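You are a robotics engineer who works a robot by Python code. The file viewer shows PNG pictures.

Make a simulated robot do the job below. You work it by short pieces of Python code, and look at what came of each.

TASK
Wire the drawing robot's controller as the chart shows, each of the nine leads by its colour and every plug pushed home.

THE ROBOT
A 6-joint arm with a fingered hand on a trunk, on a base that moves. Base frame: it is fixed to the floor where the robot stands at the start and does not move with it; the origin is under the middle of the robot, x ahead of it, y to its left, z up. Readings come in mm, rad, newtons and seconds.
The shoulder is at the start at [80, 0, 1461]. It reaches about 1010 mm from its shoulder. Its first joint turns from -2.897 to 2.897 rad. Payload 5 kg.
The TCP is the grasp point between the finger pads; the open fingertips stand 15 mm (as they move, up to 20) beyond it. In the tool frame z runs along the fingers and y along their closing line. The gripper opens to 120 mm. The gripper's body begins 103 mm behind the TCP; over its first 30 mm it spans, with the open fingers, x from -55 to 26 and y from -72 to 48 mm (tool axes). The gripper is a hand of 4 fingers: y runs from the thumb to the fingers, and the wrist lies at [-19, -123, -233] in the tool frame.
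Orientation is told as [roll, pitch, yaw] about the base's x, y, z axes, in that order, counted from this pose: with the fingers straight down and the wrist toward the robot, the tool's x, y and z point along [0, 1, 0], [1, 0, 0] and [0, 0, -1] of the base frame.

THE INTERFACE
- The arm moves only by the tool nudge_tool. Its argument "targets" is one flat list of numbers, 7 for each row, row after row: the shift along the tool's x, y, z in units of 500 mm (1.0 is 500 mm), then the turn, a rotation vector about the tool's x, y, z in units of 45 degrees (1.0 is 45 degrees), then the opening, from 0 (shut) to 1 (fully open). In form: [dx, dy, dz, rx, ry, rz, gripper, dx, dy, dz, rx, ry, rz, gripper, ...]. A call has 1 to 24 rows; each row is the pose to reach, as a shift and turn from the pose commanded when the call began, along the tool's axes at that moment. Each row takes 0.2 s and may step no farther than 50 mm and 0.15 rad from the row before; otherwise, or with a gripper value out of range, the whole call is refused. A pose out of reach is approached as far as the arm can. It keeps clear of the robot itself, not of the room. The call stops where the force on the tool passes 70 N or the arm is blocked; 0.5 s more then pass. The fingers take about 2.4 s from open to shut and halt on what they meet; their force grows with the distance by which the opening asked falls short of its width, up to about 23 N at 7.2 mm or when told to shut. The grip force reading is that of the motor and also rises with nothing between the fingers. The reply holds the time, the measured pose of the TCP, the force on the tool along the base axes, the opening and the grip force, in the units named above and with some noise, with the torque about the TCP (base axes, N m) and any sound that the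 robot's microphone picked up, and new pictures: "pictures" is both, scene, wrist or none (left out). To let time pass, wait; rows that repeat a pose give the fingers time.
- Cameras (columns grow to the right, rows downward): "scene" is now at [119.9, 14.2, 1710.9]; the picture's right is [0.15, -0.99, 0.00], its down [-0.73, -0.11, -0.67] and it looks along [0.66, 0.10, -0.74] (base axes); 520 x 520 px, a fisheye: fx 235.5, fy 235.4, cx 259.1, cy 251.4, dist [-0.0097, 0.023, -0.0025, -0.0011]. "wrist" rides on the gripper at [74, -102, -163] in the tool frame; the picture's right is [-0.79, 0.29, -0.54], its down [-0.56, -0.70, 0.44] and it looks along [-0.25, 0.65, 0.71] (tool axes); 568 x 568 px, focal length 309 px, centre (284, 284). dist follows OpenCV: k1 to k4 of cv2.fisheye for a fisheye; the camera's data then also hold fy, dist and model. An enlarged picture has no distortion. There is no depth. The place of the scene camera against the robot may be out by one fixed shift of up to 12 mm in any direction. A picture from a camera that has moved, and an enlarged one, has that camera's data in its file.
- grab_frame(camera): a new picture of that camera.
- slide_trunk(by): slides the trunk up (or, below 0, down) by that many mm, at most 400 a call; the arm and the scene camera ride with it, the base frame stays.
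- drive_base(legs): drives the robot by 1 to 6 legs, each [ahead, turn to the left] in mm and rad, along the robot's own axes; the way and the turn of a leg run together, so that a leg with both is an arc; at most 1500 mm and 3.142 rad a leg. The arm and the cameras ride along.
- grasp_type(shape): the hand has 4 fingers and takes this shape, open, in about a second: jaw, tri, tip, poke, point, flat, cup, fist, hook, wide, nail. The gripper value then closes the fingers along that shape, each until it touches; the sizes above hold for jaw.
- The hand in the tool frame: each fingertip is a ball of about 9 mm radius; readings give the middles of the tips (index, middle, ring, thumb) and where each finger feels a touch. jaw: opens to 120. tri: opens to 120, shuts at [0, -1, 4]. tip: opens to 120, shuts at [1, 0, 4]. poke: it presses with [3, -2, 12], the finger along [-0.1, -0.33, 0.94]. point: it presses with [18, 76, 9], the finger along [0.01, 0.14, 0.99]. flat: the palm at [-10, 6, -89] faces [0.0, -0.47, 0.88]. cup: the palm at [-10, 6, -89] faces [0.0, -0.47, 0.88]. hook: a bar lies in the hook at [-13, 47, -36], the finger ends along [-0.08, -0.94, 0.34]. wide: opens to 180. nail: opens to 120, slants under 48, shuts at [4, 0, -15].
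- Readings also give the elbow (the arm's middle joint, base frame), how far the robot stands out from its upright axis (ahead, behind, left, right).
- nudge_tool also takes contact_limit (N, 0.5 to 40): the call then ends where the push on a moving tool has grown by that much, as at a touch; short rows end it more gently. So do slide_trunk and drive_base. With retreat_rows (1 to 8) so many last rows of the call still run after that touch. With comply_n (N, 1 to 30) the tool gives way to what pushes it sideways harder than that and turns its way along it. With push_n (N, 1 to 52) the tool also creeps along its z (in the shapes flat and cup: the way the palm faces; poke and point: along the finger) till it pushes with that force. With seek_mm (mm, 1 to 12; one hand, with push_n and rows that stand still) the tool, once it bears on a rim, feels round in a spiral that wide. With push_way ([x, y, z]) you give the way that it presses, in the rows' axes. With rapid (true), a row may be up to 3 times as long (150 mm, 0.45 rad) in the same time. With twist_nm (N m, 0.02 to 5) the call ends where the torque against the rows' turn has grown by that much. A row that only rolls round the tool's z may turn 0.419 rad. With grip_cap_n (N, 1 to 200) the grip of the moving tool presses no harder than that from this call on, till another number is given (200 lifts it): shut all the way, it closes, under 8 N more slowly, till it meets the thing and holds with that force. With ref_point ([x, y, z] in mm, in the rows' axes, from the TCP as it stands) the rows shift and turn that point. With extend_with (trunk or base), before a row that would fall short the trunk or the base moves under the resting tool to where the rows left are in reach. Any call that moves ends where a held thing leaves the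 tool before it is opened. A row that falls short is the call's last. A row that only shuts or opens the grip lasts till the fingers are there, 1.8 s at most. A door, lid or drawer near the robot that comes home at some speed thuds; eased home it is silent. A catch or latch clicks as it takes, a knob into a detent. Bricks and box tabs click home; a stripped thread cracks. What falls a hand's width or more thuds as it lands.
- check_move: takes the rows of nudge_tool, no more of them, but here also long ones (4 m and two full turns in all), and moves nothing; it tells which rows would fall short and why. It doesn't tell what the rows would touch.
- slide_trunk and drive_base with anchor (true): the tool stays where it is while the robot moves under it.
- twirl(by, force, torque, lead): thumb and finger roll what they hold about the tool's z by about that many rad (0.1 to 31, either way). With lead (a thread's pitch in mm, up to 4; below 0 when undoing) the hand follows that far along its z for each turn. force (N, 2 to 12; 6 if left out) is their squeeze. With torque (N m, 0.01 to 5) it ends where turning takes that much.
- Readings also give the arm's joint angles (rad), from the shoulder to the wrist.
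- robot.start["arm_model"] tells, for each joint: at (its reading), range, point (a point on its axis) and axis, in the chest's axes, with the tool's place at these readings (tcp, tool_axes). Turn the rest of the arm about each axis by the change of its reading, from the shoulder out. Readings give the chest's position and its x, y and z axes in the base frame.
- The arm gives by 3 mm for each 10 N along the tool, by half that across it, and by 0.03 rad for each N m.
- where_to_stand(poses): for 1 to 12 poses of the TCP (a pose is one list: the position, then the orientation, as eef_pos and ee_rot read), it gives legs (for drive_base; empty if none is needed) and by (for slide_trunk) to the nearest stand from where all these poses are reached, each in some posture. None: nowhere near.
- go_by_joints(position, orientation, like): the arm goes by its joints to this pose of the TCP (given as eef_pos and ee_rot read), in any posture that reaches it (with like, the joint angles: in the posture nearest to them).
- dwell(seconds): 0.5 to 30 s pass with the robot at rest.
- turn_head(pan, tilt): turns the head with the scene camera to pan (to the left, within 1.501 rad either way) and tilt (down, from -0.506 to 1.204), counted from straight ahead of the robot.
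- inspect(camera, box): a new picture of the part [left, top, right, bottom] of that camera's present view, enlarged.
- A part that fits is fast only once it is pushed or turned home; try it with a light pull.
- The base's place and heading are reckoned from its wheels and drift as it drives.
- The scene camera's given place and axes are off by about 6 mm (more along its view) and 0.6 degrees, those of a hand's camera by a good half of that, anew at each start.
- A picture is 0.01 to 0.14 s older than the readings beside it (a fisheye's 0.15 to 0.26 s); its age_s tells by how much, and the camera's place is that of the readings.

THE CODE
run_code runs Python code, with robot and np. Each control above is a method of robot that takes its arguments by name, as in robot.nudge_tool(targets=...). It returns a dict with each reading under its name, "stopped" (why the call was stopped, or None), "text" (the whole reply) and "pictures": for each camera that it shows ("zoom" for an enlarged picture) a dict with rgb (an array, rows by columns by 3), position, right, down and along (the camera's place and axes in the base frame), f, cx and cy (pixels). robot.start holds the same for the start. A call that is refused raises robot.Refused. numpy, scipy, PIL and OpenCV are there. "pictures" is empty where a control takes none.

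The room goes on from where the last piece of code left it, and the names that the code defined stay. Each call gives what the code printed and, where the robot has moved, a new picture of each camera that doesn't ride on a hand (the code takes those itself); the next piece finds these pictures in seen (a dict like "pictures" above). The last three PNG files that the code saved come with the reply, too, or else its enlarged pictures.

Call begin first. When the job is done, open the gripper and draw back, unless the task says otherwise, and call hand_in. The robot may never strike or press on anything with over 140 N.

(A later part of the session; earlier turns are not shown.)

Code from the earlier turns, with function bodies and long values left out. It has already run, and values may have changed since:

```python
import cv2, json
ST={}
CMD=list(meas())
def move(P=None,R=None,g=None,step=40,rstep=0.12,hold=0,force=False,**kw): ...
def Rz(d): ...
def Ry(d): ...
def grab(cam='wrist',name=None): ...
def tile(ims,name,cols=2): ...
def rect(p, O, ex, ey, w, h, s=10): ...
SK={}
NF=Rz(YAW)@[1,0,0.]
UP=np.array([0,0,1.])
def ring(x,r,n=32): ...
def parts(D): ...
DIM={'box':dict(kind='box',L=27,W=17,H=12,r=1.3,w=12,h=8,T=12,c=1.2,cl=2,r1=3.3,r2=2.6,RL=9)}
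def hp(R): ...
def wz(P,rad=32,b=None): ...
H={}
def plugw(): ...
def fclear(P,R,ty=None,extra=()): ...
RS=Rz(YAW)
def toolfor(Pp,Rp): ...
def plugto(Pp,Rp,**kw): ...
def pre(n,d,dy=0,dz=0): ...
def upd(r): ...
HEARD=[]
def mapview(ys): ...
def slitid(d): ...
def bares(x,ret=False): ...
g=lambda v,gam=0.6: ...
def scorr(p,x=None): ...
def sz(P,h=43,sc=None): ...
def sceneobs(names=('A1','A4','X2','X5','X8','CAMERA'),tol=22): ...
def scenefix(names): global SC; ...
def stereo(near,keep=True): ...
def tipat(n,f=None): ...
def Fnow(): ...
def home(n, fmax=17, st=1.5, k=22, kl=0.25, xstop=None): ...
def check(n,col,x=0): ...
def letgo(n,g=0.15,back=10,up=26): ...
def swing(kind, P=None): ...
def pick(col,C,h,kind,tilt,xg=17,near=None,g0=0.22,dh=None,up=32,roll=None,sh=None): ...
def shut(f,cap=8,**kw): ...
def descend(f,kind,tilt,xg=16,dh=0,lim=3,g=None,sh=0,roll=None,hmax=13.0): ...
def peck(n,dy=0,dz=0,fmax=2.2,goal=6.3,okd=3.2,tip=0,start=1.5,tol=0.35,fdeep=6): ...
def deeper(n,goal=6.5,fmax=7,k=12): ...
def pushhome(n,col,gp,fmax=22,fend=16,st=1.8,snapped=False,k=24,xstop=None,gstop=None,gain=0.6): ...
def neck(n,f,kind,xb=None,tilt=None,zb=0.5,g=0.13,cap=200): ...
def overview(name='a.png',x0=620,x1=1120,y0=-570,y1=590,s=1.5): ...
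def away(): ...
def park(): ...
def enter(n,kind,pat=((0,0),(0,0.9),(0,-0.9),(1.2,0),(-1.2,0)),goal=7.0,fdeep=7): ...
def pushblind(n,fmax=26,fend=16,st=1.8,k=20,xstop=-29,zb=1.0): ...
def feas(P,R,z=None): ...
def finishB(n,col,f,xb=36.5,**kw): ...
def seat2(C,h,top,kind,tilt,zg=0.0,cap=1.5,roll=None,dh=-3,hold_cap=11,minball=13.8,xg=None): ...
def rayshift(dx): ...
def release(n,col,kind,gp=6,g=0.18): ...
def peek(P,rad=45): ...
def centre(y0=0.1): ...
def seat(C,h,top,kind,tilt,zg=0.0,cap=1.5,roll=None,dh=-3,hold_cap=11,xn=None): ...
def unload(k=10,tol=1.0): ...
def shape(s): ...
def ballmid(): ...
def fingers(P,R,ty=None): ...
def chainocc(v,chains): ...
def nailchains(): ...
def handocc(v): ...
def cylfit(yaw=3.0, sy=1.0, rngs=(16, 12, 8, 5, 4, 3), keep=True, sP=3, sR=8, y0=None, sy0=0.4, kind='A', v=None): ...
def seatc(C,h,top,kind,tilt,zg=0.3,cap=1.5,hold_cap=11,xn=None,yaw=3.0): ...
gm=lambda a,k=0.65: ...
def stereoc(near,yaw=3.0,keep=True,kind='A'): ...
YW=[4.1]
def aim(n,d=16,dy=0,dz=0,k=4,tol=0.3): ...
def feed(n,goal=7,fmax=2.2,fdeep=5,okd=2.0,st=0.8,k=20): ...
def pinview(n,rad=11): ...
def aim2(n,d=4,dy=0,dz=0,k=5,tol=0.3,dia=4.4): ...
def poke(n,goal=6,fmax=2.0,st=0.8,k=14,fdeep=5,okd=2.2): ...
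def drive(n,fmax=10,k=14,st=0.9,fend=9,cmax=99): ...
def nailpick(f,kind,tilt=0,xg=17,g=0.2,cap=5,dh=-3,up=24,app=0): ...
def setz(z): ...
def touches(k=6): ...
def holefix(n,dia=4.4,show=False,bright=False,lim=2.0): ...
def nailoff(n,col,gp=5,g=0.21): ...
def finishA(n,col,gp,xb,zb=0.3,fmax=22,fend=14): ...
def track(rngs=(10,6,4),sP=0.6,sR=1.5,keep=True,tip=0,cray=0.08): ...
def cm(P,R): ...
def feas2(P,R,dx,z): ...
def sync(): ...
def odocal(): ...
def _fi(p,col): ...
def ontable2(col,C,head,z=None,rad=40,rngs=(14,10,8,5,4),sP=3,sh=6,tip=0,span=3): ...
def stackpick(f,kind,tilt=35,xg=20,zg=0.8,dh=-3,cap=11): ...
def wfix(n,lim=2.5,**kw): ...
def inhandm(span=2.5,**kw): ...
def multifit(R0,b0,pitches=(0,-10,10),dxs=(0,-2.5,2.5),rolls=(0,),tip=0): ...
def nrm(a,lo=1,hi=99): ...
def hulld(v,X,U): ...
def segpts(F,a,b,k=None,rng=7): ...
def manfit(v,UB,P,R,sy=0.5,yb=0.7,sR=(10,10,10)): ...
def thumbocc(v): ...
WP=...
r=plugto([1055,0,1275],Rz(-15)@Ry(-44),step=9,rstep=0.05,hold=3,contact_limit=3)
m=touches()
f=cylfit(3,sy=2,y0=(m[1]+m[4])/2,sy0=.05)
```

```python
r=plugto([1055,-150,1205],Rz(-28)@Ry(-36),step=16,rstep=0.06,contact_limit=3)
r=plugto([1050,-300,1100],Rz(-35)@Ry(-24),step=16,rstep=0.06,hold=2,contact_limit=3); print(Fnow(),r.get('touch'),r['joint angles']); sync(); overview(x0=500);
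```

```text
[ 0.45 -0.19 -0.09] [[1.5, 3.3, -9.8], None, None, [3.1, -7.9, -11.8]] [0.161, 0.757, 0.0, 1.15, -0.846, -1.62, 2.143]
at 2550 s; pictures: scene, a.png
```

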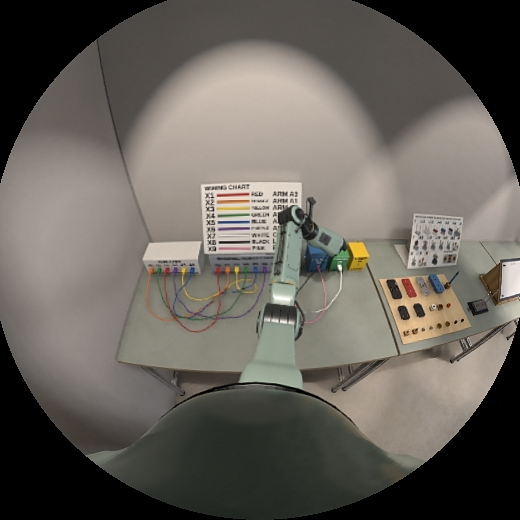

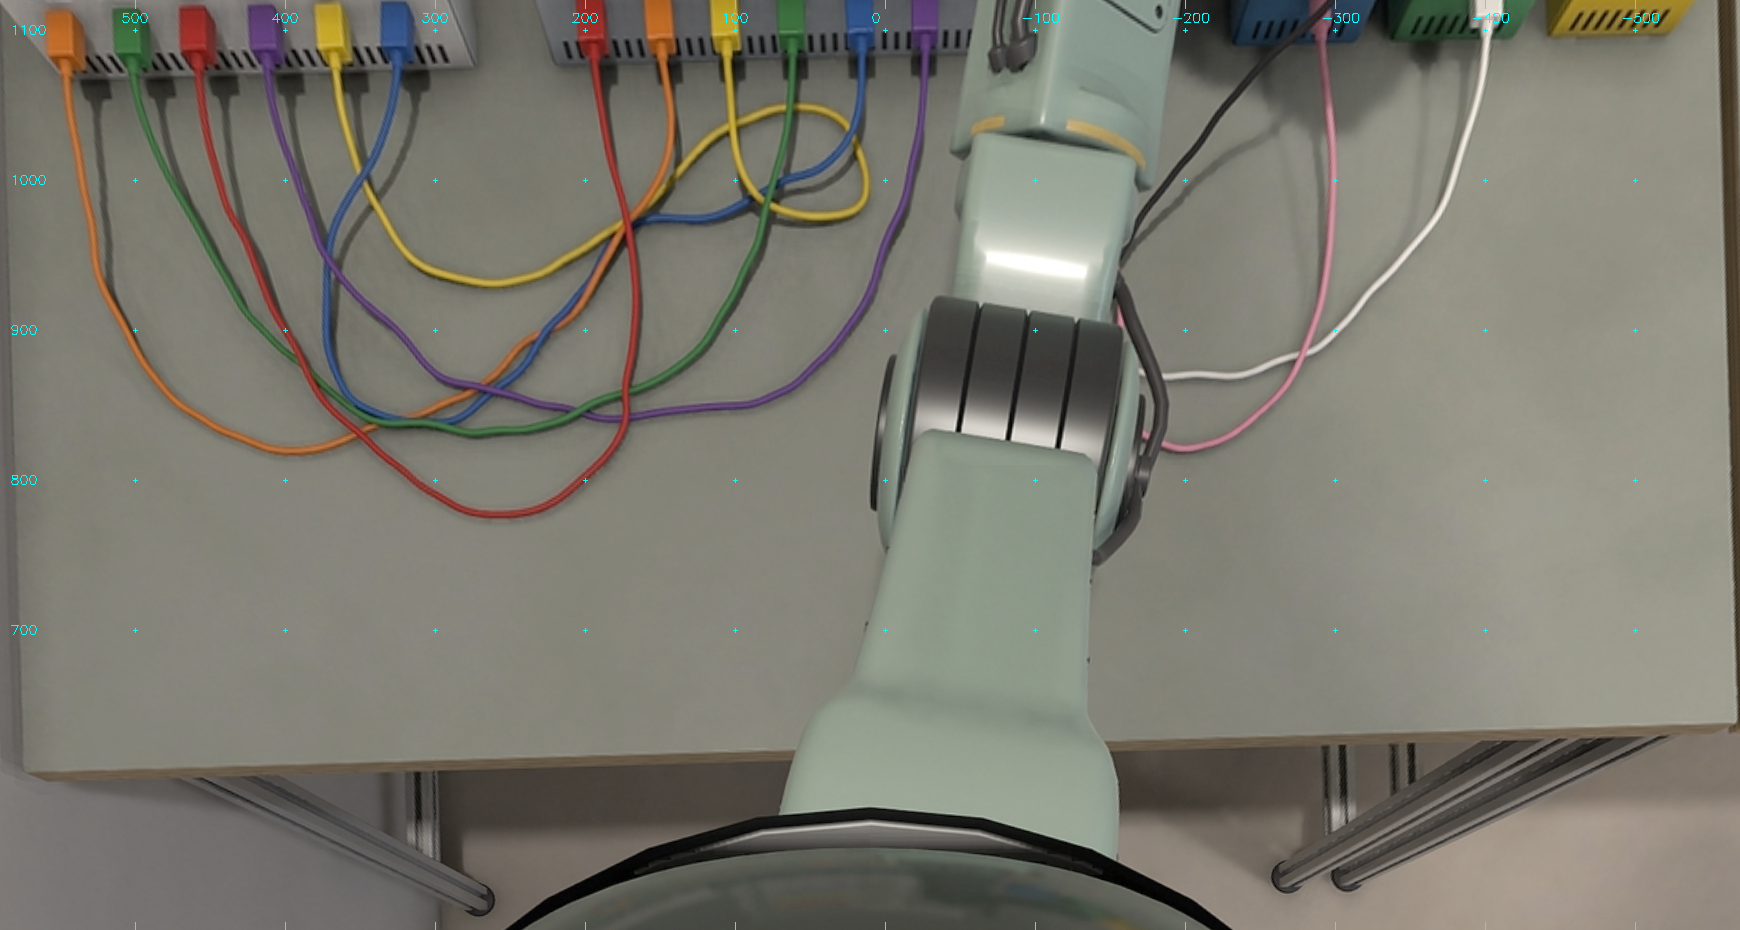

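```python
r=upd(robot.slide_trunk(by=-80,anchor=True)); sync()
r=plugto([1040,-490,1010],Rz(-38)@Ry(-12),step=14,rstep=0.06,hold=2,contact_limit=3); print(Fnow(),r.get('touch'),r['joint angles']); sync(); overview(x0=500);
```

```text
Traceback (most recent call last):
  File "code281", line 2, in <module>
    r=plugto([1040,-490,1010],Rz(-38)@Ry(-12),step=14,rstep=0.06,hold=2,contact_limit=3); print(Fnow(),r.get('touch'),r['joint angles']); sync(); overview(x0=500);
  File "code39", line 5, in plugto
    def plugto(Pp,Rp,**kw): return move(*toolfor(np.array(Pp,float),Rp),**kw)
                                   ~~~~^^^^^^^^^^^^^^^^^^^^^^^^^^^^^^^^^^^^^^
  File "code7", line 73, in move
    if c['margin']<0.02 or c['clear'][0]<0 or c['err']>2e-3 or c['jump']>0.8: raise Exception('path: %s'%c)
                                                                              ^^^^^^^^^^^^^^^^^^^^^^^^^^^^^
Exception: path: {'q': array([ 0.44,  1.22,  0.25, -0.75, -1.31,  2.16]), 'margin': 0.22, 'clear': (73, 'box', 'td'), 'jump': np.float64(0.23), 'err': np.float64(0.0047)}
at 2552 s; pictures: scene
```

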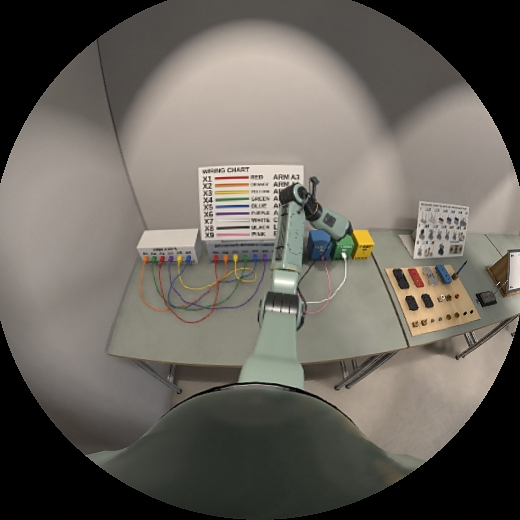

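```python
r=plugto([1020,-490,1020],Rz(-28)@Ry(-16),step=14,rstep=0.06,hold=2,contact_limit=3); print(Fnow(),r.get('touch'),r['joint angles'],r['stands out']); sync(); overview(x0=500);
```

```text
[-0.09  0.08 -0.52] [[1.8, 3.5, -9.1], None, None, [2.5, -7.8, -11.8]] [0.482, 0.883, 0.0, 0.963, -0.663, -1.396, 1.794] [787.0, 296.0, 338.0, 536.0]
at 2561 s; pictures: scene, a.png
```

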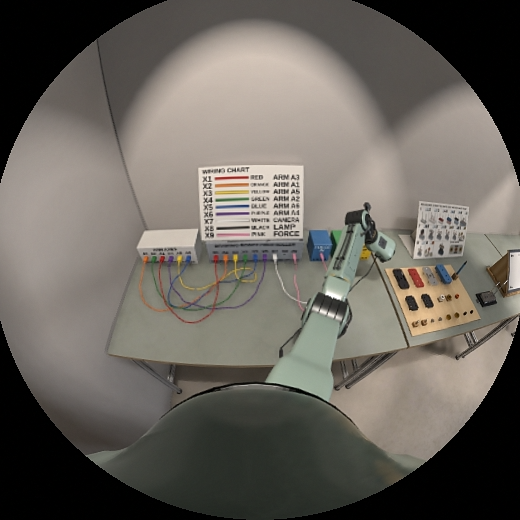

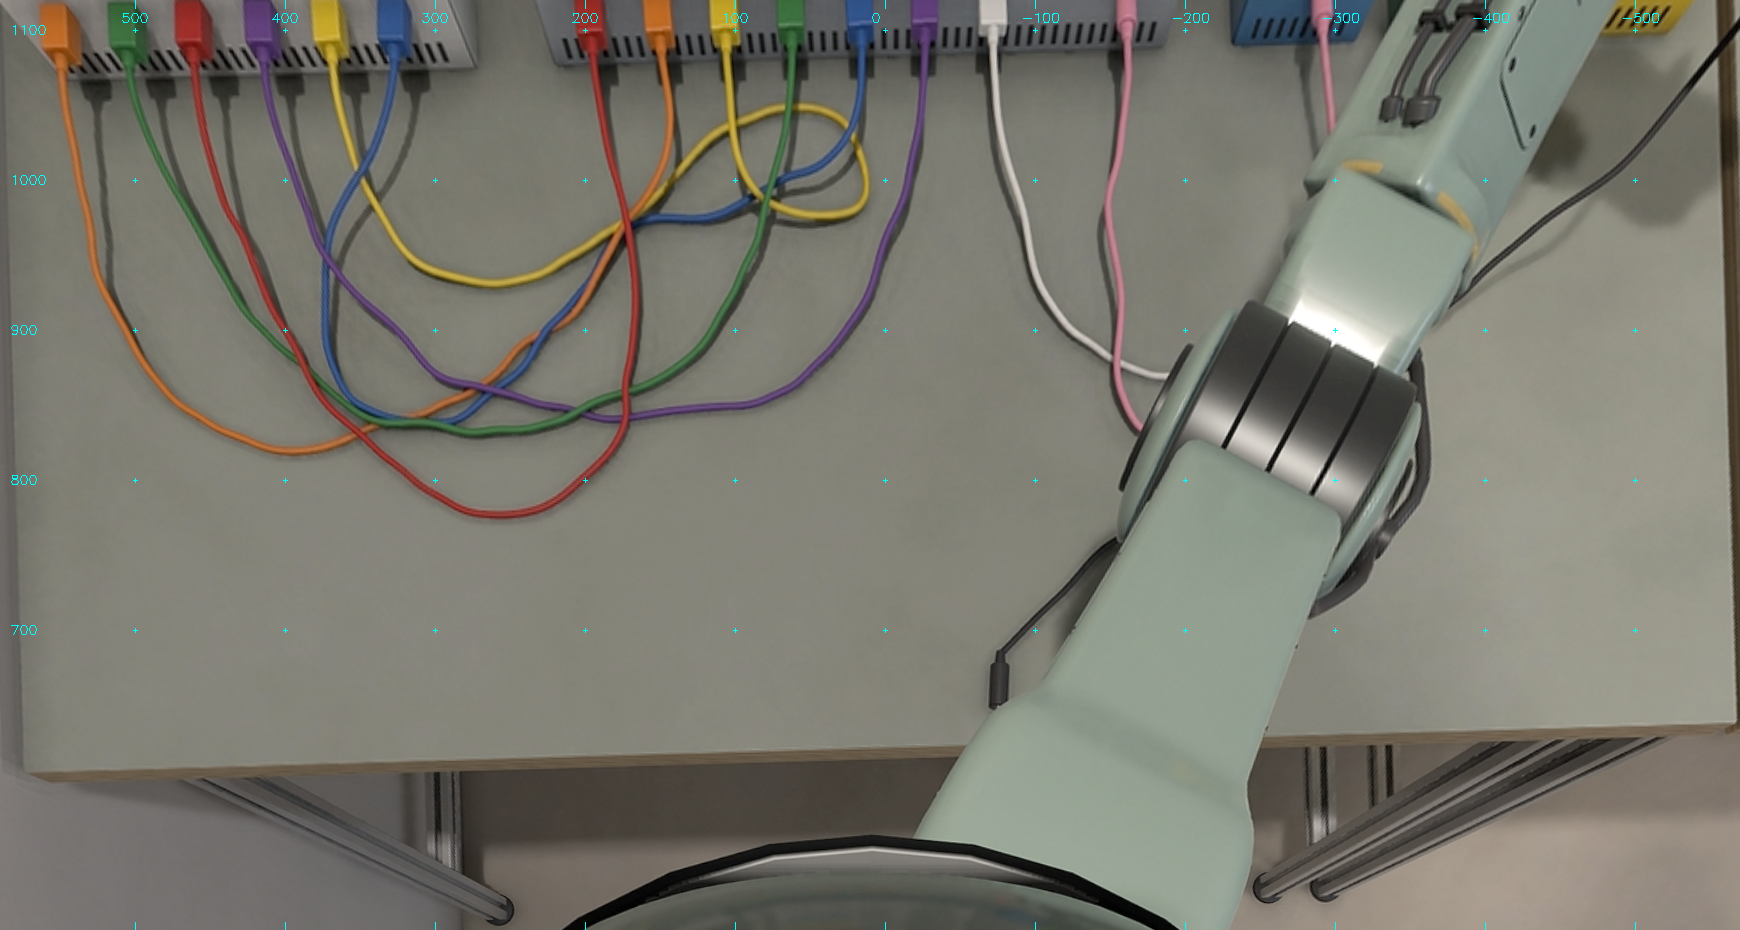

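```python
r=upd(robot.drive_base(legs=[[110,0]],anchor=True)); print(r['stopped'],r['robot x, y, heading'],r['chest position']); sync()
n='LAMP'; m=touches(); f=cylfit(3,sy=1,y0=(m[1]+m[4])/2,sy0=.05)
print([feas2(*toolfor(pre(n,d),RS),0,ST['chest position'][2]) for d in (30,10,0,-5)], fclear(*toolfor(pre(n,-5),RS)))
r=plugto([1035,-500,960],Rz(-15)@Ry(-8),step=10,rstep=0.05,contact_limit=3)
r=plugto(pre(n,36,0,8),RS,step=8,rstep=0.05,hold=3,contact_limit=3); sync(); d=wfix(n,lim=5,sig=3.0); overview(x0=500); tile([gm(grab('wrist')['rgb'])],'b.png',1)
```

```text
None [381.1, -2.6, -0.001] [376.4, -1.1, 1371.0]
touch [ 2.   2.8 -9. ] [  2.8  -8.  -11.8] tips [  5.4  10.1 -13.5] [  2.7 -14.9 -17. ] gf 5.2 6
cyl: hpr [-30.7  14.7   0.5] ball [-19.   -0.3   6.2] tool yaw 1.2 tilt 16.7 fit 80 103 0.38
[(1.15, 0.78, 49), (1.06, 0.82, 29), (1.01, 0.83, 19), (0.98, 0.84, 14)] {'box': (np.float64(13.1), 'it'), 'wall': 946}
fix [-0.03 -1.03  0.21] [-1.45  0.05 -1.62] 19 ['LAMP'] res 0.04 0.18
at 2573 s; pictures: scene, a.png, b.png
```

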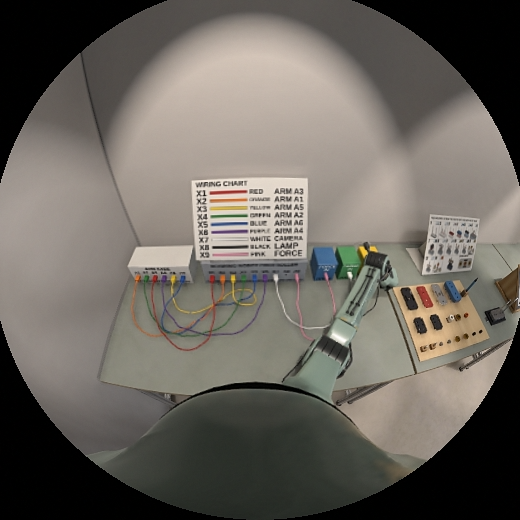

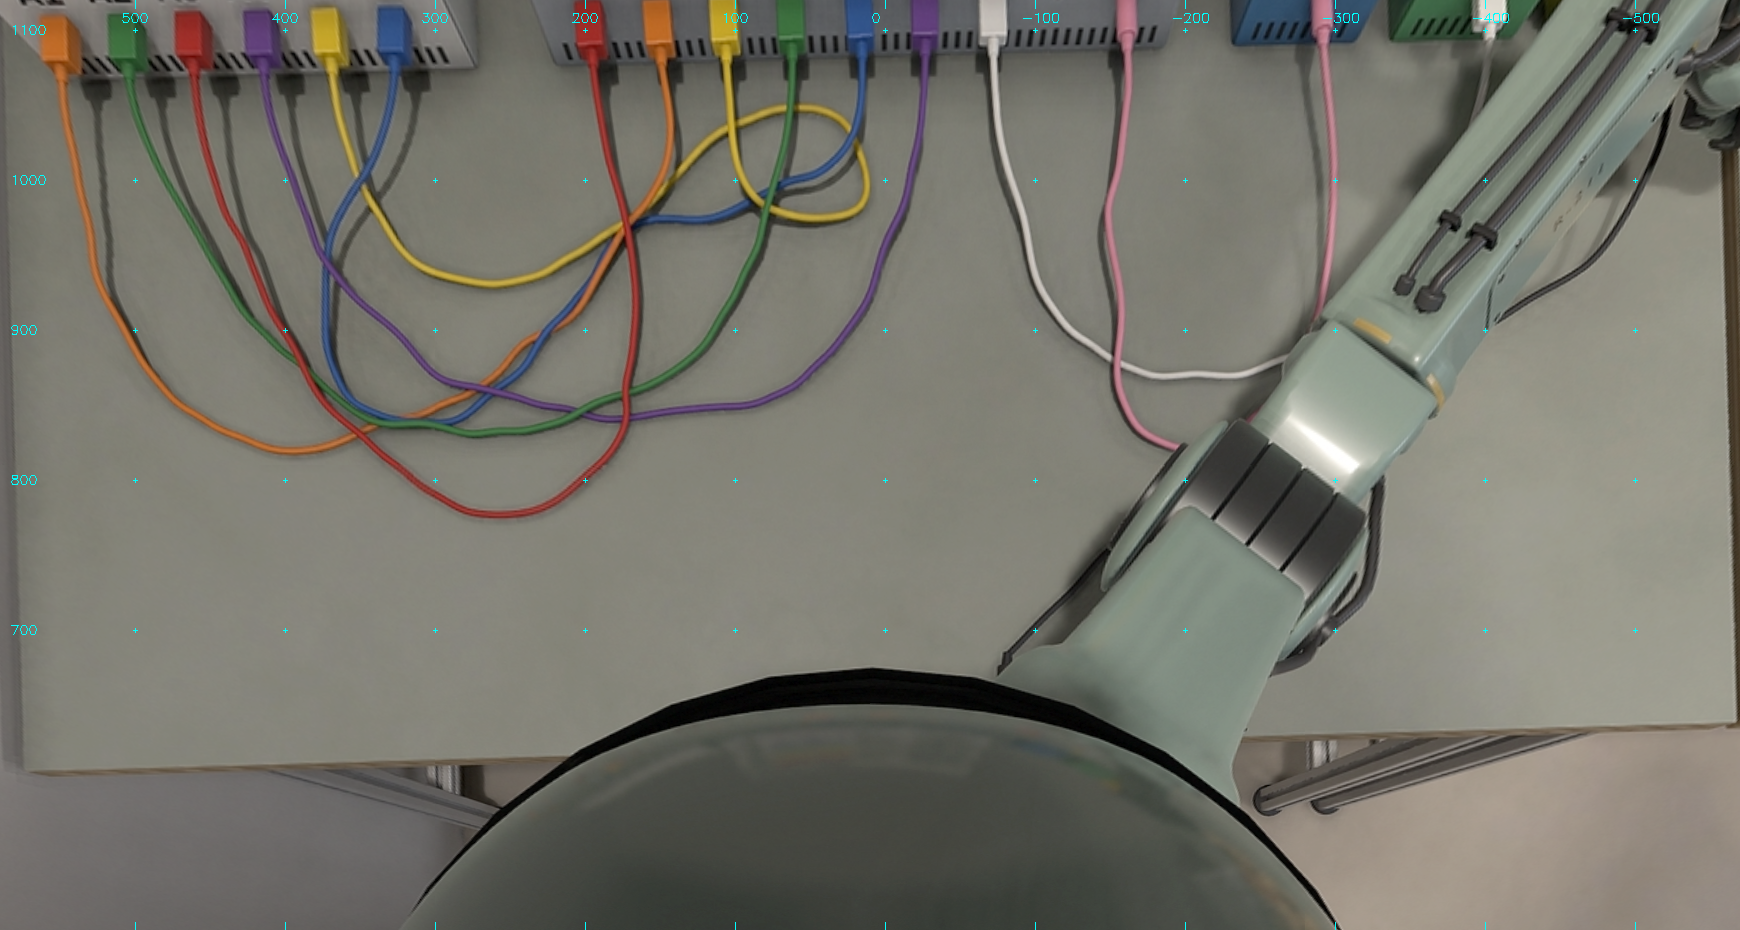

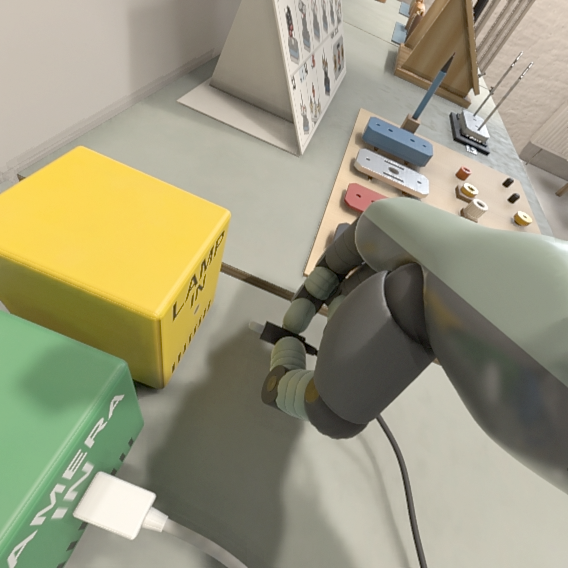

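```python
_parts0=parts
def parts(D):
    ps=_parts0(D)
    if 'rf' in D:
        L,r,rf=D['L'],D['r'],D['rf'];R=D['W']/2
        ps[0]=np.concatenate([ring(0,R-rf),ring(-rf*.3,R-rf*.3),ring(-rf,R),ring(-L+r,R),ring(-L+r*.3,R-r*.3),ring(-L,R-r)])
    return ps
DIM['black']['rf']=0.35
plugto(pre(n,24),RS,step=5,hold=3); sync(); wfix(n); m=touches()
for yw,sy in((3,5),(0,.3),(3,.3),(6,.3)): f=cylfit(yw,sy=sy,y0=(m[1]+m[4])/2,sy0=.05,keep=False,rngs=(12,8,5,4,3))
f=cylfit(2.5,sy=1.5,y0=(m[1]+m[4])/2,sy0=.05); P,R=plugw(); v=wz(P,16); o=holefix(n,6.5,show=True,bright=True,lim=0)
tile([gm(f['im'],.6),gm(v['rgb'],.5),pinview(n,14)]+([o] if o is not None else []),'a.png',2)
```

```text
fix [ 0.21 -1.04  0.08] [-0.8   0.16 -0.54] 14 ['LAMP'] res 0.04 0.1
touch [ 1.9  2.8 -9.2] [  2.8  -7.8 -11. ] tips [  5.4  10.1 -13.5] [  2.7 -14.9 -17. ] gf 5.2 6
cyl: hpr [-1.9 -4.5 -0.1] ball [-19.9  -0.3   6.3] tool yaw -2.4 tilt 21.3 fit 93 103 0.3
cyl: hpr [ 0.  -1.4 -0. ] ball [-18.7  -0.3   6.3] tool yaw -0.4 tilt 18.1 fit 97 112 0.33
cyl: hpr [ 2.7  2.9 -0. ] ball [-18.5  -0.2   6.4] tool yaw 2.4 tilt 13.9 fit 84 111 0.31
cyl: hpr [ 5.9  8.3 -0.3] ball [-18.4  -0.2   6.5] tool yaw 5.7 tilt 8.6 fit 84 105 0.4
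cyl: hpr [2.  1.9 0. ] ball [-18.8  -0.2   6.4] tool yaw 1.7 tilt 14.9 fit 86 102 0.35
  hole -0.05 -0.8 score 0.3 graze 0.123
at 2577 s; pictures: scene, a.png
```

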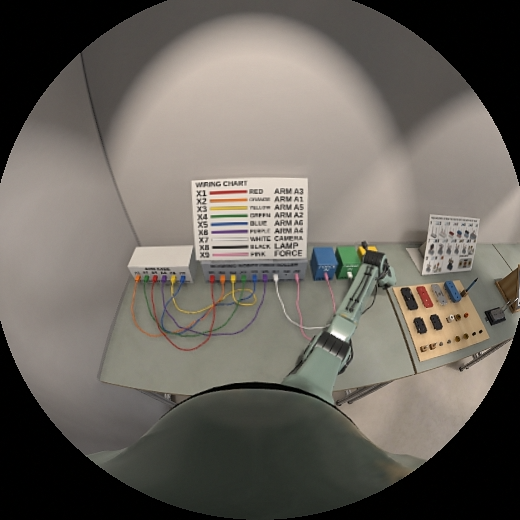

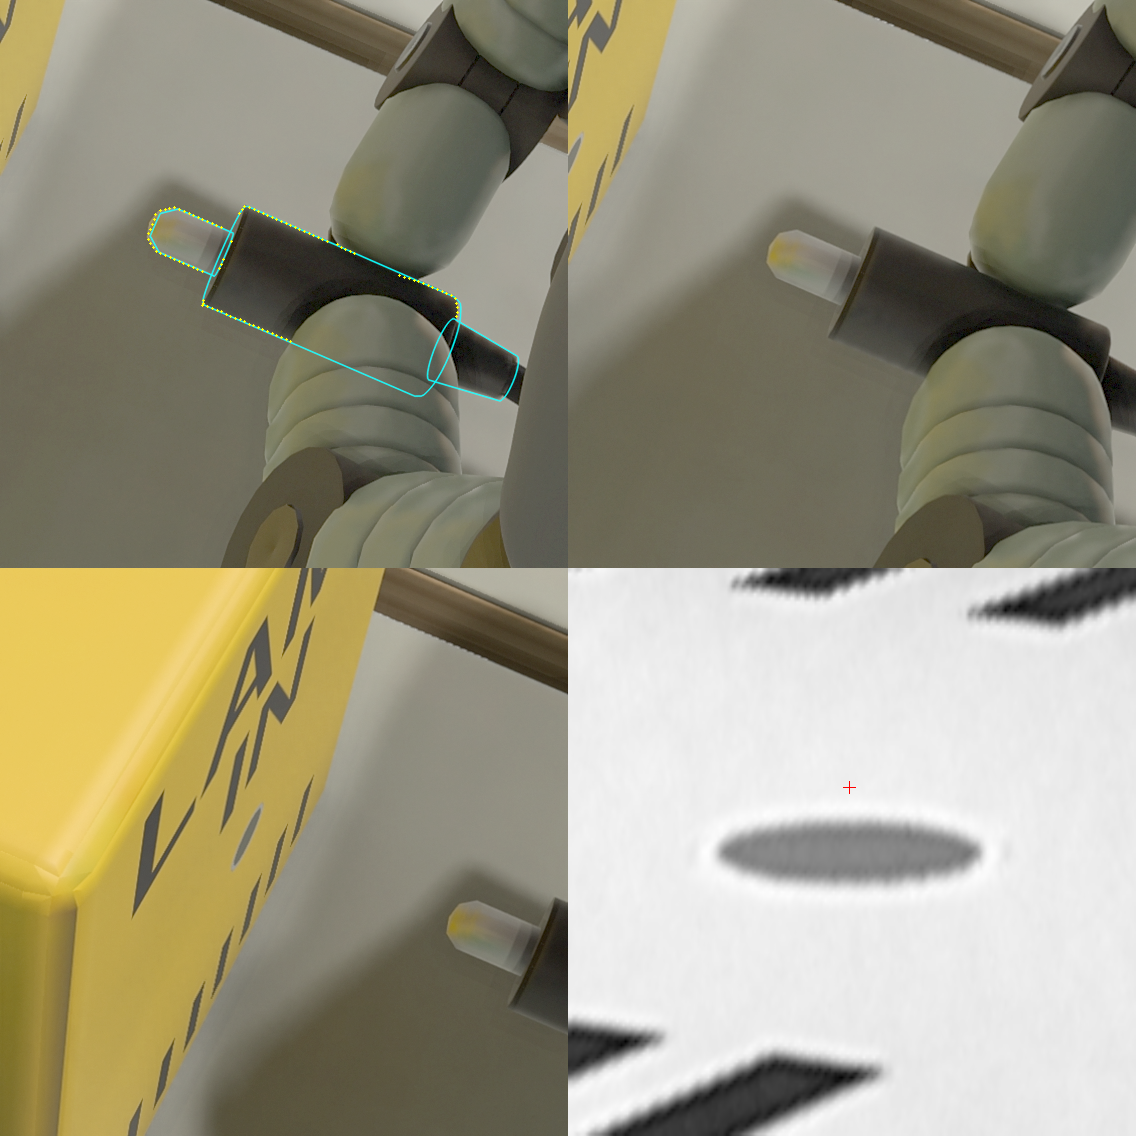

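```python
f=cylfit(0.3,sy=.3,y0=(m[1]+m[4])/2,sy0=.05,rngs=(12,8,5,4,3)); z=(H['R'].T@(ballmid()-H['P']))[2]; setz(z-0.8); YW[0]=float(np.degrees(np.arcsin(-H['R'][1,0])))
plugto(pre(n,14),RS,step=4,hold=3); sync(); wfix(n); holefix(n,6.4); f=track(tip=8,cray=0.03); print(tipat(n),hp(RS.T@plugw()[1]))
plugto(pre(n,2),RS,step=3,hold=3,force=True); f=track(tip=8,cray=0.03); print(tipat(n)); a=pinview(n,14)
plugto(pre(n,2),RS,step=3,hold=2,force=True)
d=poke(n,goal=5.0,fdeep=4,okd=2.0); print(d); tile([gm(f['im'],.6),a,pinview(n,14)],'a.png',3)
```

```text
cyl: hpr [ 0.5 -0.6  0. ] ball [-18.7  -0.3   6.3] tool yaw 0.1 tilt 17.4 fit 87 101 0.39
moved by -0.9 [-18.68  -0.74   5.54]
NO FIX
  hole 0.25 0.12 score 0.97 graze 0.09
[-13.77  -0.3    0.2 ] [-0.  -0.1  0.1]
[-1.95 -0.03 -0.01]
   cmd 0.0 F [-0.2  -0.06  0.04]
   cmd 0.8 F [-1.28  0.05 -0.21]
   cmd 1.6 F [-1.37  0.03  0.13]
   cmd 2.4 F [-2.22  0.36  0.11]
1.067680543925127
at 2586 s; pictures: scene, a.png
```

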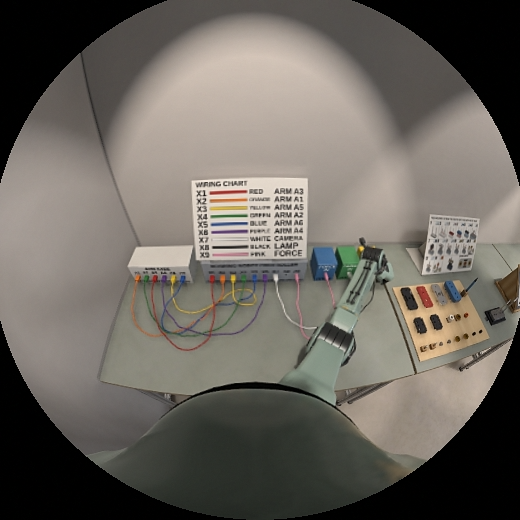

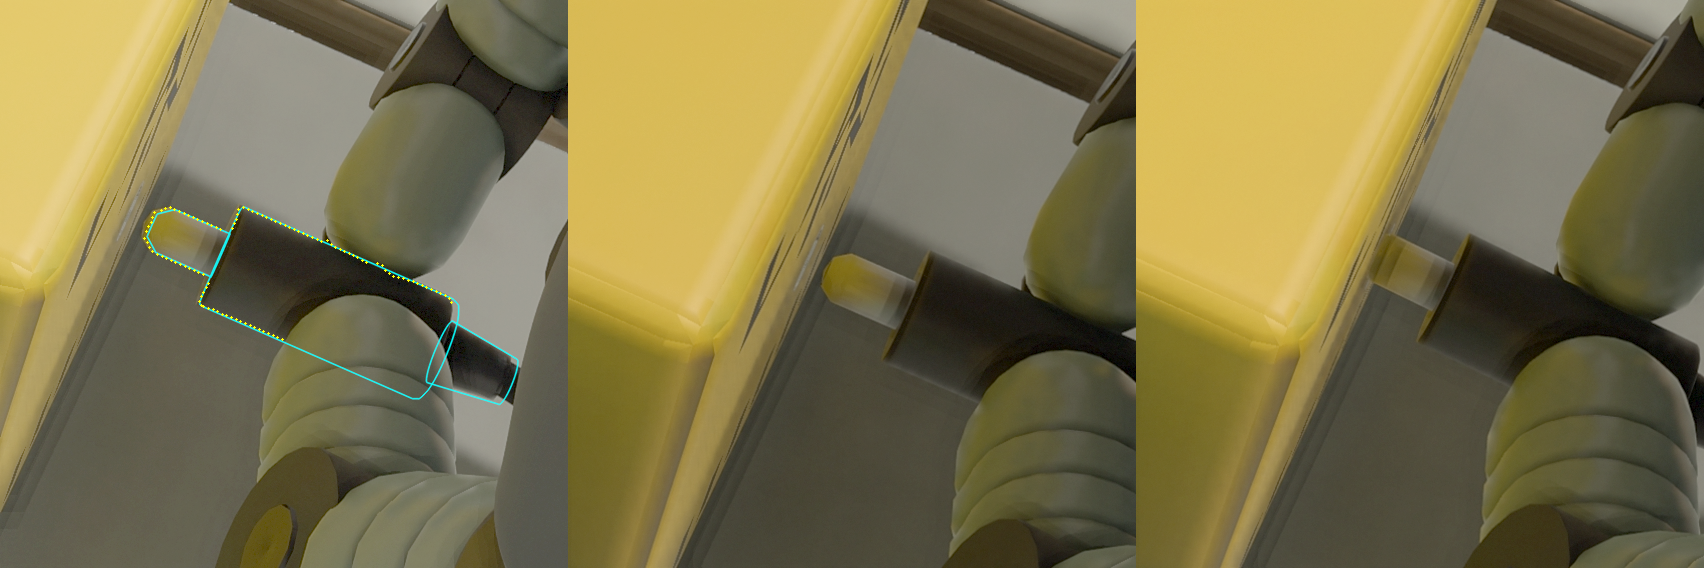

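```python
ims=[]
for i in range(6):
    move(CMD[0]+NF*0.8,hold=4,force=True); F=Fnow(); f=track(keep=False,sP=2,sR=4,cray=0.03); t=tipat(n,f); print('cmd %.1f'%tipat(n)[0],t,hp(RS.T@f['R']),F,f['good']); ims.append(pinview(n,14))
    if -F[0]>4.6: break
tile([ims[0],ims[-1],gm(f['im'],.6)],'a.png',3)
```

```text
cmd 3.2 [ 3.03 -0.65  0.81] [ 0.   2.8 -0. ] [-3.24  0.48 -0.41] 45
cmd 4.0 [ 3.81 -0.68  0.86] [ 0.  3. -0.] [-3.06  0.59 -0.43] 45
cmd 4.8 [ 4.45 -0.64  0.8 ] [-0.   2.8  0. ] [-4.63  0.3  -0.18] 42
at 2590 s; pictures: scene, a.png
```

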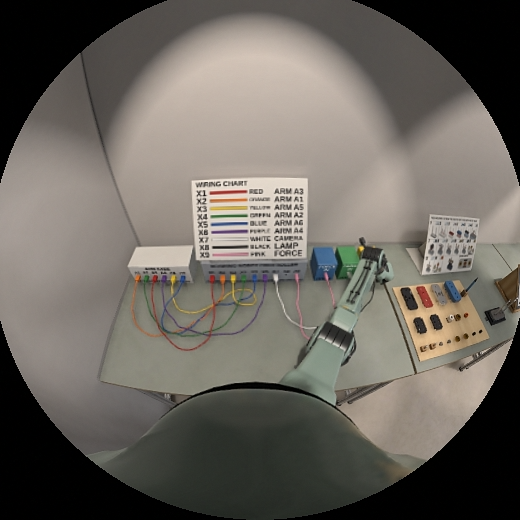

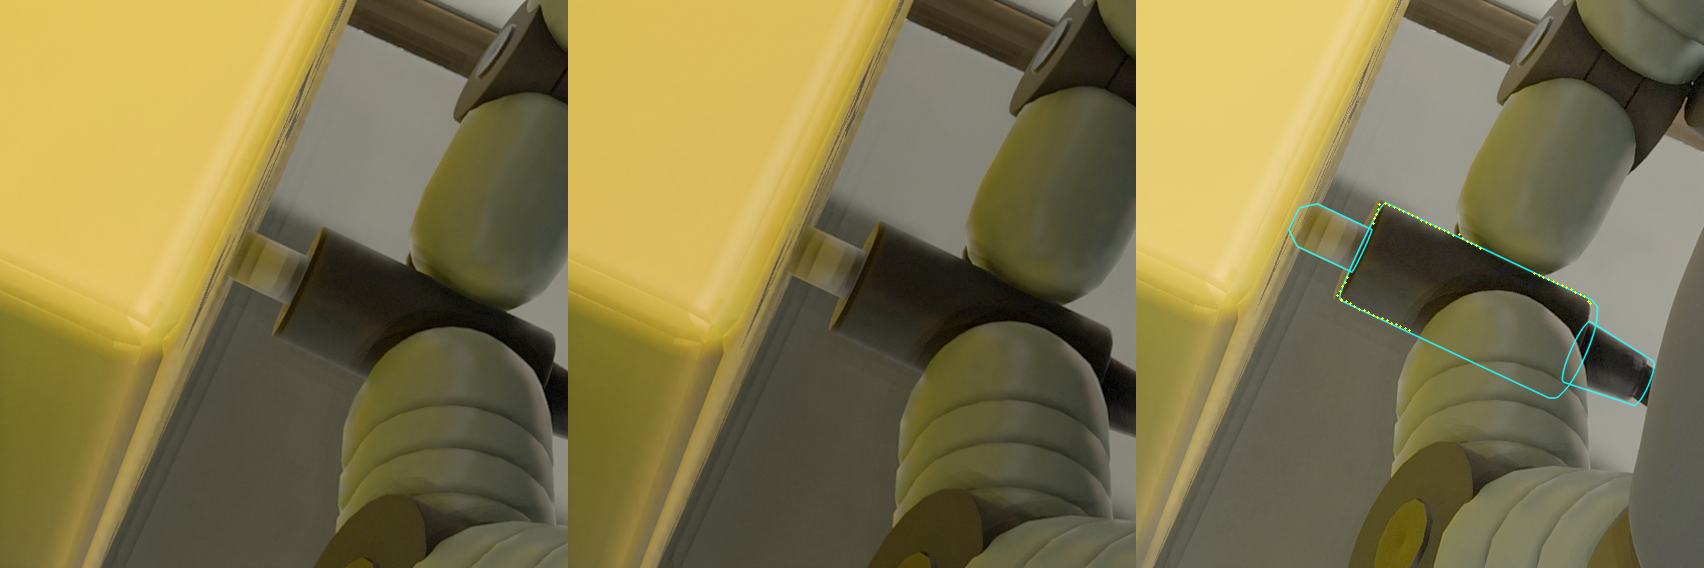

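```python
def gapview(n,rad=9):
    v=wz(SK[n]-NF*5,rad); ray_=SK[n]-v['position']; ray_/=np.linalg.norm(ray_); e1=np.cross(NF,ray_); e1/=np.linalg.norm(e1)
    im=rect(v,SK[n]-NF*5,-NF,e1,20,20,28); im=gm(im,0.55).copy()
    for k in range(-4,16): cv2.line(im,(int((k+5)*28),0),(int((k+5)*28),14 if k%5 else 30),(0,255,255),1)
    return im
ims=[gapview(n)]
for i in range(5):
    F=Fnow(); lat=np.clip(F[1:]*1.0,-.6,.6); move(CMD[0]+RS@np.r_[0.6 if -F[0]<6 else 0,lat],hold=4,force=True); F=Fnow(); f=track(keep=False,sP=2,sR=4,cray=0.03); t=tipat(n,f); print('cmd',tipat(n),t,hp(RS.T@f['R']),F,f['good'],ST.get('touch'))
    if i in(1,4): ims.append(gapview(n))
tile(ims,'a.png',3)
```

```text
cmd [ 5.4   0.3  -0.18] [ 4.77 -0.2   0.42] [ 0.1  1.8 -0. ] [-4.62  0.38 -0.04] 46 [[1.6, 3.5, -8.9], None, None, [3.3, -7.5, -10.8]]
cmd [ 6.    0.68 -0.22] [ 4.88 -0.2   0.98] [-0.   4.4  0. ] [-5.75  0.04 -0.07] 43 [[3.4, 3.8, -9.4], None, None, [3.3, -7.8, -10.3]]
cmd [ 6.6   0.73 -0.29] [5.27 0.05 0.77] [-0.   4.2  0. ] [-6.56  0.44 -0.09] 40 [[2.5, 3.3, -8.2], None, None, [2.6, -7.9, -10.4]]
cmd [ 6.6   1.17 -0.38] [5.13 0.16 1.12] [-0.2  5.9  0. ] [-7.12 -0.08  0.16] 44 [[2.0, 3.4, -9.5], None, None, [1.5, -8.2, -10.6]]
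cmd [ 6.6   1.09 -0.22] [5.14 0.06 1.31] [-0.2  6.   0. ] [-6.91 -0.2   0.26] 44 [[2.1, 3.4, -9.2], None, None, [1.7, -7.9, -10.2]]
at 2595 s; pictures: scene, a.png
```

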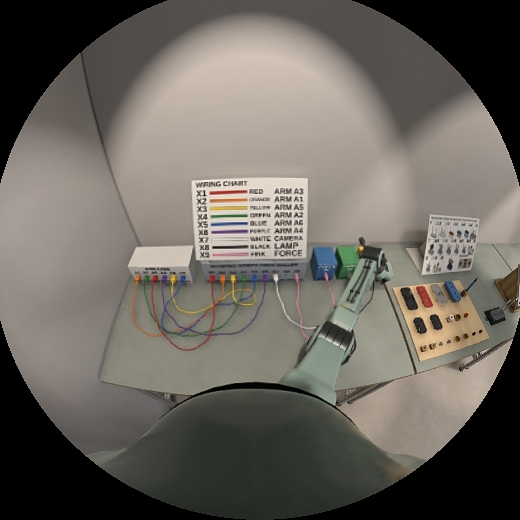

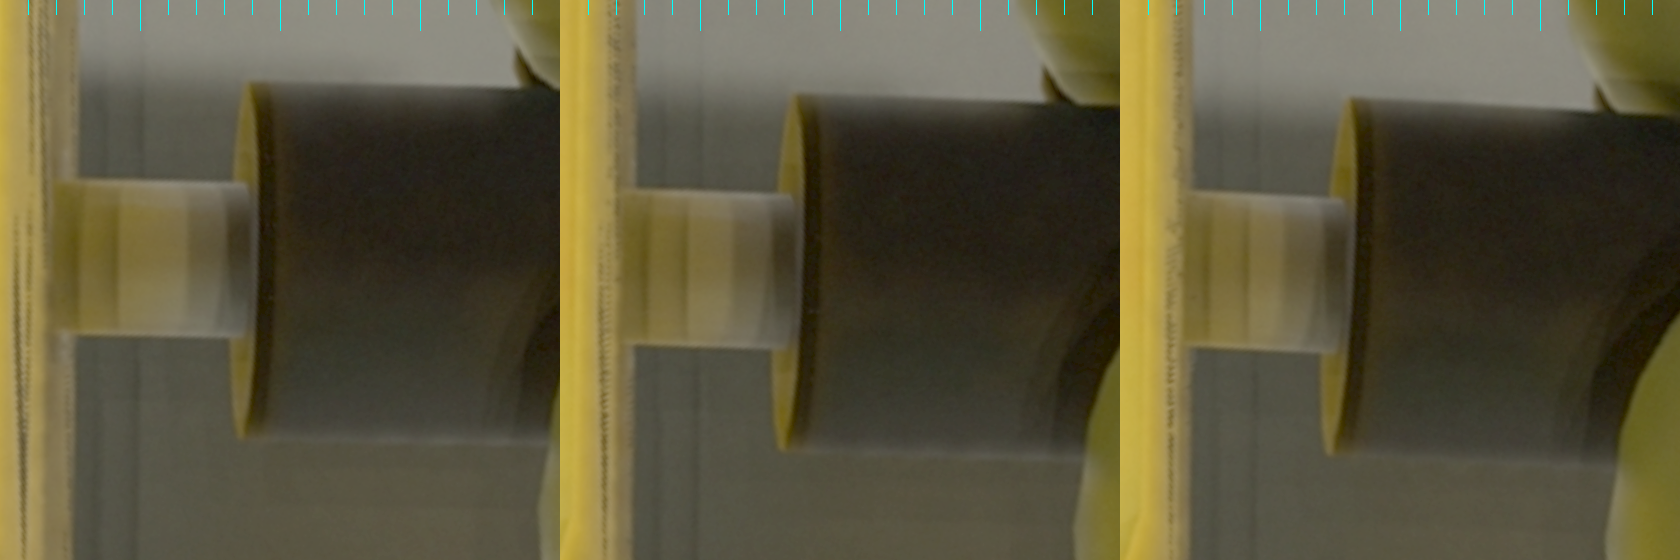

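```python
move(CMD[0]+UP*1.8,step=1,hold=4,force=True); print(Fnow()); ims=[gapview(n)]; h0=len(HEARD)
for i in range(4):
    move(CMD[0]+NF*0.8,hold=4,force=True); F=Fnow(); f=track(keep=False,sP=2,sR=4,cray=0.03); print('cmd',tipat(n),tipat(n,f),hp(RS.T@f['R']),F,f['good'])
    if i==1: ims.append(gapview(n))
    if -F[0]>9.5 or len(HEARD)>h0: break
ims.append(gapview(n)); tile(ims,'a.png',3)
```

```text
[-5.12  0.55 -0.5 ]
cmd [7.4  1.09 1.58] [6.08 0.47 2.47] [-0.   3.3  0. ] [-6.28  0.09 -0.82] 46
cmd [8.2  1.09 1.58] [6.89 0.44 2.5 ] [-0.   3.4  0. ] [-6.56 -0.02 -0.6 ] 42
cmd [9.   1.09 1.58] [6.96 0.73 2.15] [ 0.1  2.1 -0. ] [-6.68  0.17 -0.21] 41
cmd [9.8  1.09 1.58] [10.98  1.02  1.65] [ 0.2  0.2 -0. ] [-6.8   0.39 -0.02] 33
at 2601 s; pictures: scene, a.png
```

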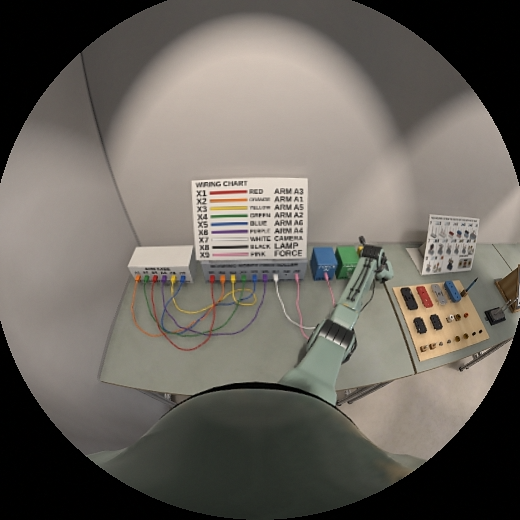

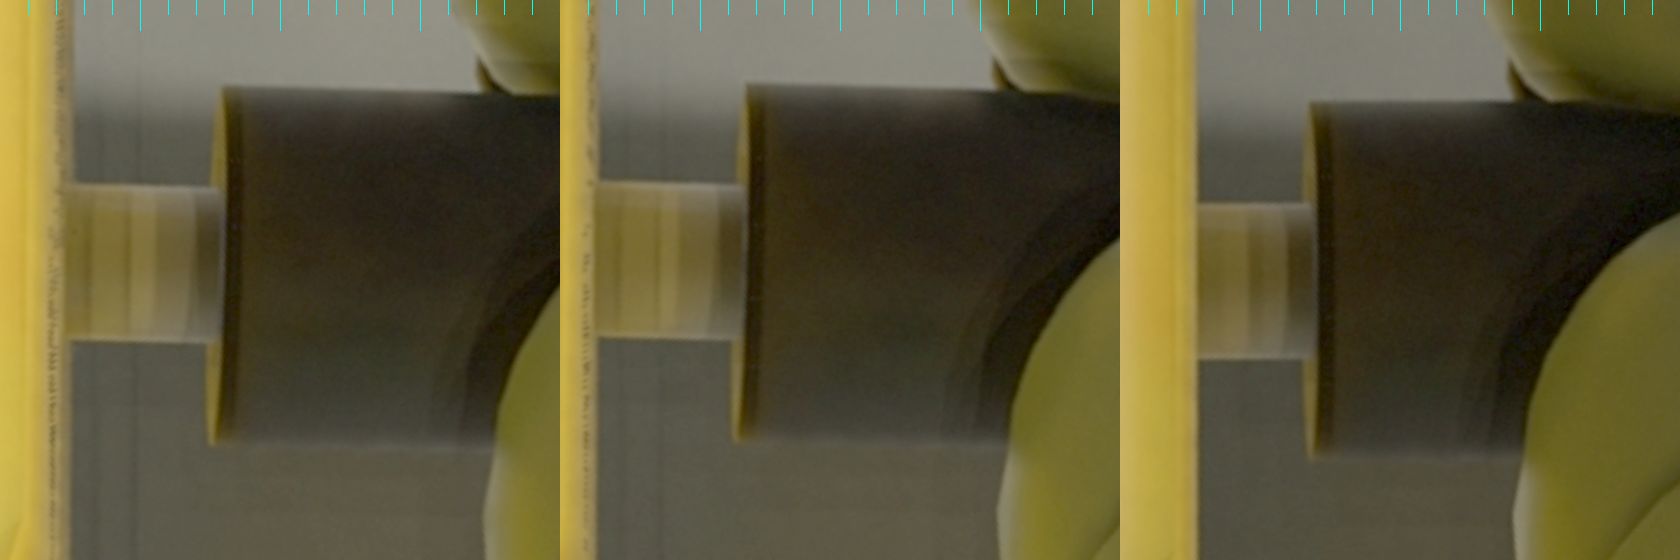

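```python
f=nailoff(n,'black',gp=4.5); tile([gm(f['im'],.6),gapview(n),gm(grab('wrist')['rgb'])],'a.png',3)
```

```text
unloaded [0.86, -0.23, 0.14]
open None [ 0.06 -0.09  0.14]
CHECK LAMP black gap 4.4 [ 0.3 -0.4] [-1.8  3.2  0. ] 101 115
at 2611 s; pictures: scene, a.png
```

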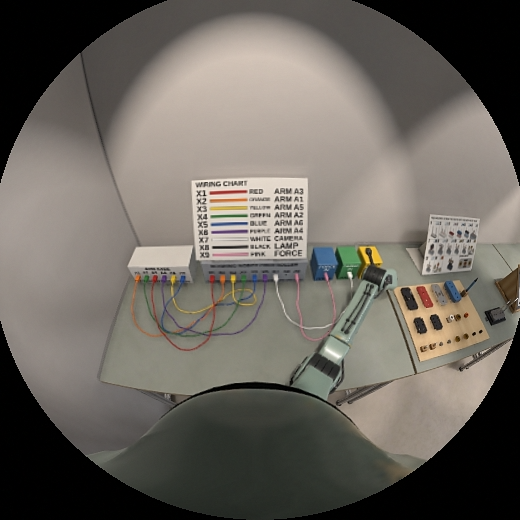

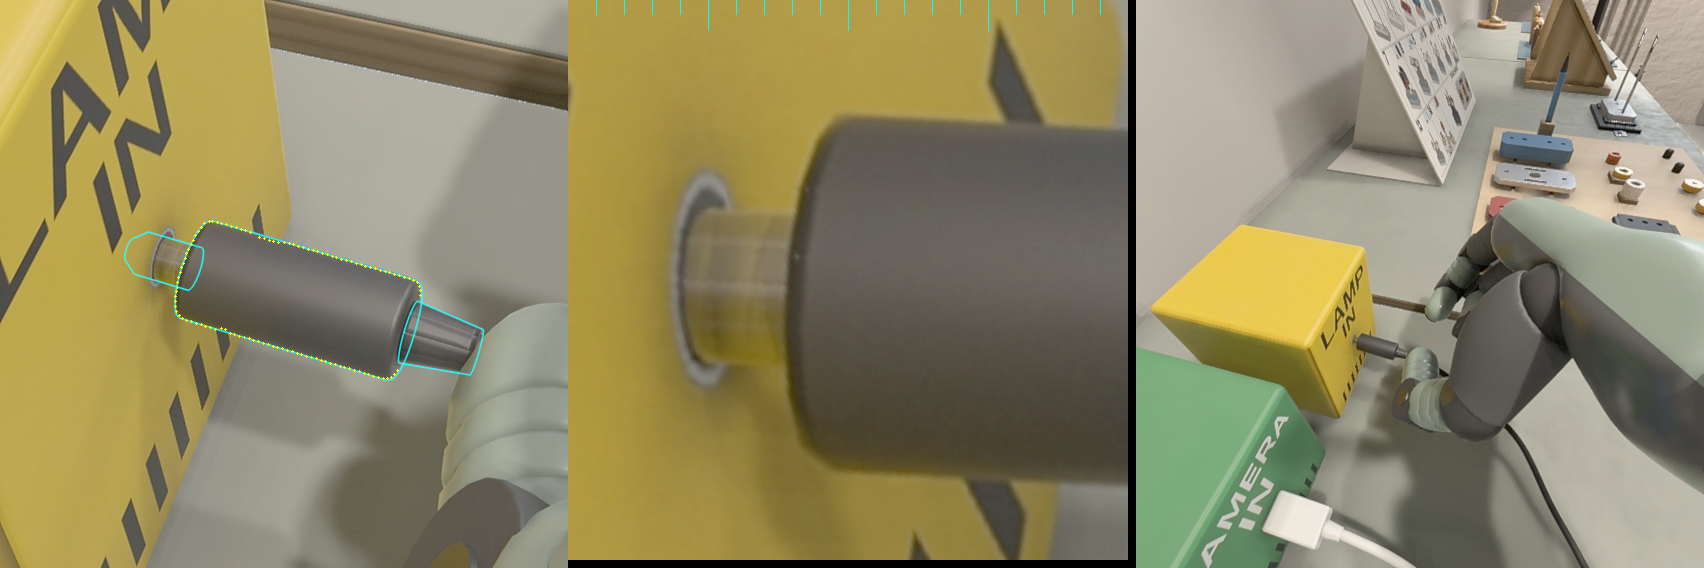

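```python
ims=finishA(n,'black',f['gap'],xb=28.4+8.5); tile([gm(i,.7) for i in ims],'a.png',3); print(HEARD[-2:])
```

```text
CHECK LAMP black gap 4.5 [ 0.32 -0.36] [-1.8  3.1  0.1] 95 114
neck [2.9, 6.6, 5.1] [-0.7, -12.1, 2.9] [[3.4, 1.6, 4.1], None, None, [2.1, -4.3, 1.5]] [-1.15 -0.95  0.  ] 23.0
  gap 3.8 [ 0.  -7.4  0. ] ball [-39.9  -2.6  -4.5] F [-3.08 -0.81 -0.1 ] 101 []
  gap 3.8 [ 0.1 -7.3  0. ] ball [-39.7  -2.5  -4.5] F [-4.64 -1.37 -0.04] 101 []
  gap 4.0 [ 0.1 -6.6  0. ] ball [-39.5  -2.6  -5.2] F [-6.7  -0.93 -0.04] 100 []
  gap 4.1 [-0.9 -5.9 -0. ] ball [-39.2  -1.9  -6.3] F [-9.2  -1.38 -0.01] 105 []
  gap 4.1 [-0.5 -5.5 -0. ] ball [-38.5  -2.4  -7.4] F [-10.67  -1.12  -0.03] 106 []
  gap 4.1 [-0.6 -4.5 -0. ] ball [-37.9  -1.9  -8.4] F [-12.94  -1.48  -0.47] 108 []
  gap 3.9 [-1.2 -4.4 -0. ] ball [-37.1  -1.8  -9.6] F [-14.62  -1.97  -0.15] 106 []
  gap 3.7 [-1.1 -3.6 -0. ] ball [-36.3  -1.7 -10.4] F [-15.68  -1.92  -0.02] 107 []
  gap 2.9 [-1.4 -2.7 -0. ] ball [-34.9  -1.7 -12. ] F [-16.51  -2.39  -0.11] 104 []
  >> HEARD snap at 2633.0
  gap -0.4 [-0.8 -1.2 -0. ] ball [-31.4  -1.9 -13.6] F [-11.95  -2.58  -0.11] 104 []
  gap -0.5 [ 0.3  0.1 -0. ] ball [-30.8  -2.4 -14.3] F [-13.84  -2.76  -0.27] 104 []
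  gap -0.4 [ 0.2 -0.1  0. ] ball [-30.6  -2.3 -14.5] F [-15.68  -3.16  -0.34] 103 []
unloaded [-0.21, -0.78, -0.08]
CHECK LAMP black gap -0.2 [-0.29 -0.18] [ 0.8 -1.6  0. ] 109 117
snapped True
[(2405.8, 'snap'), (2633.0, 'snap')]
at 2646 s; pictures: scene, a.png
```

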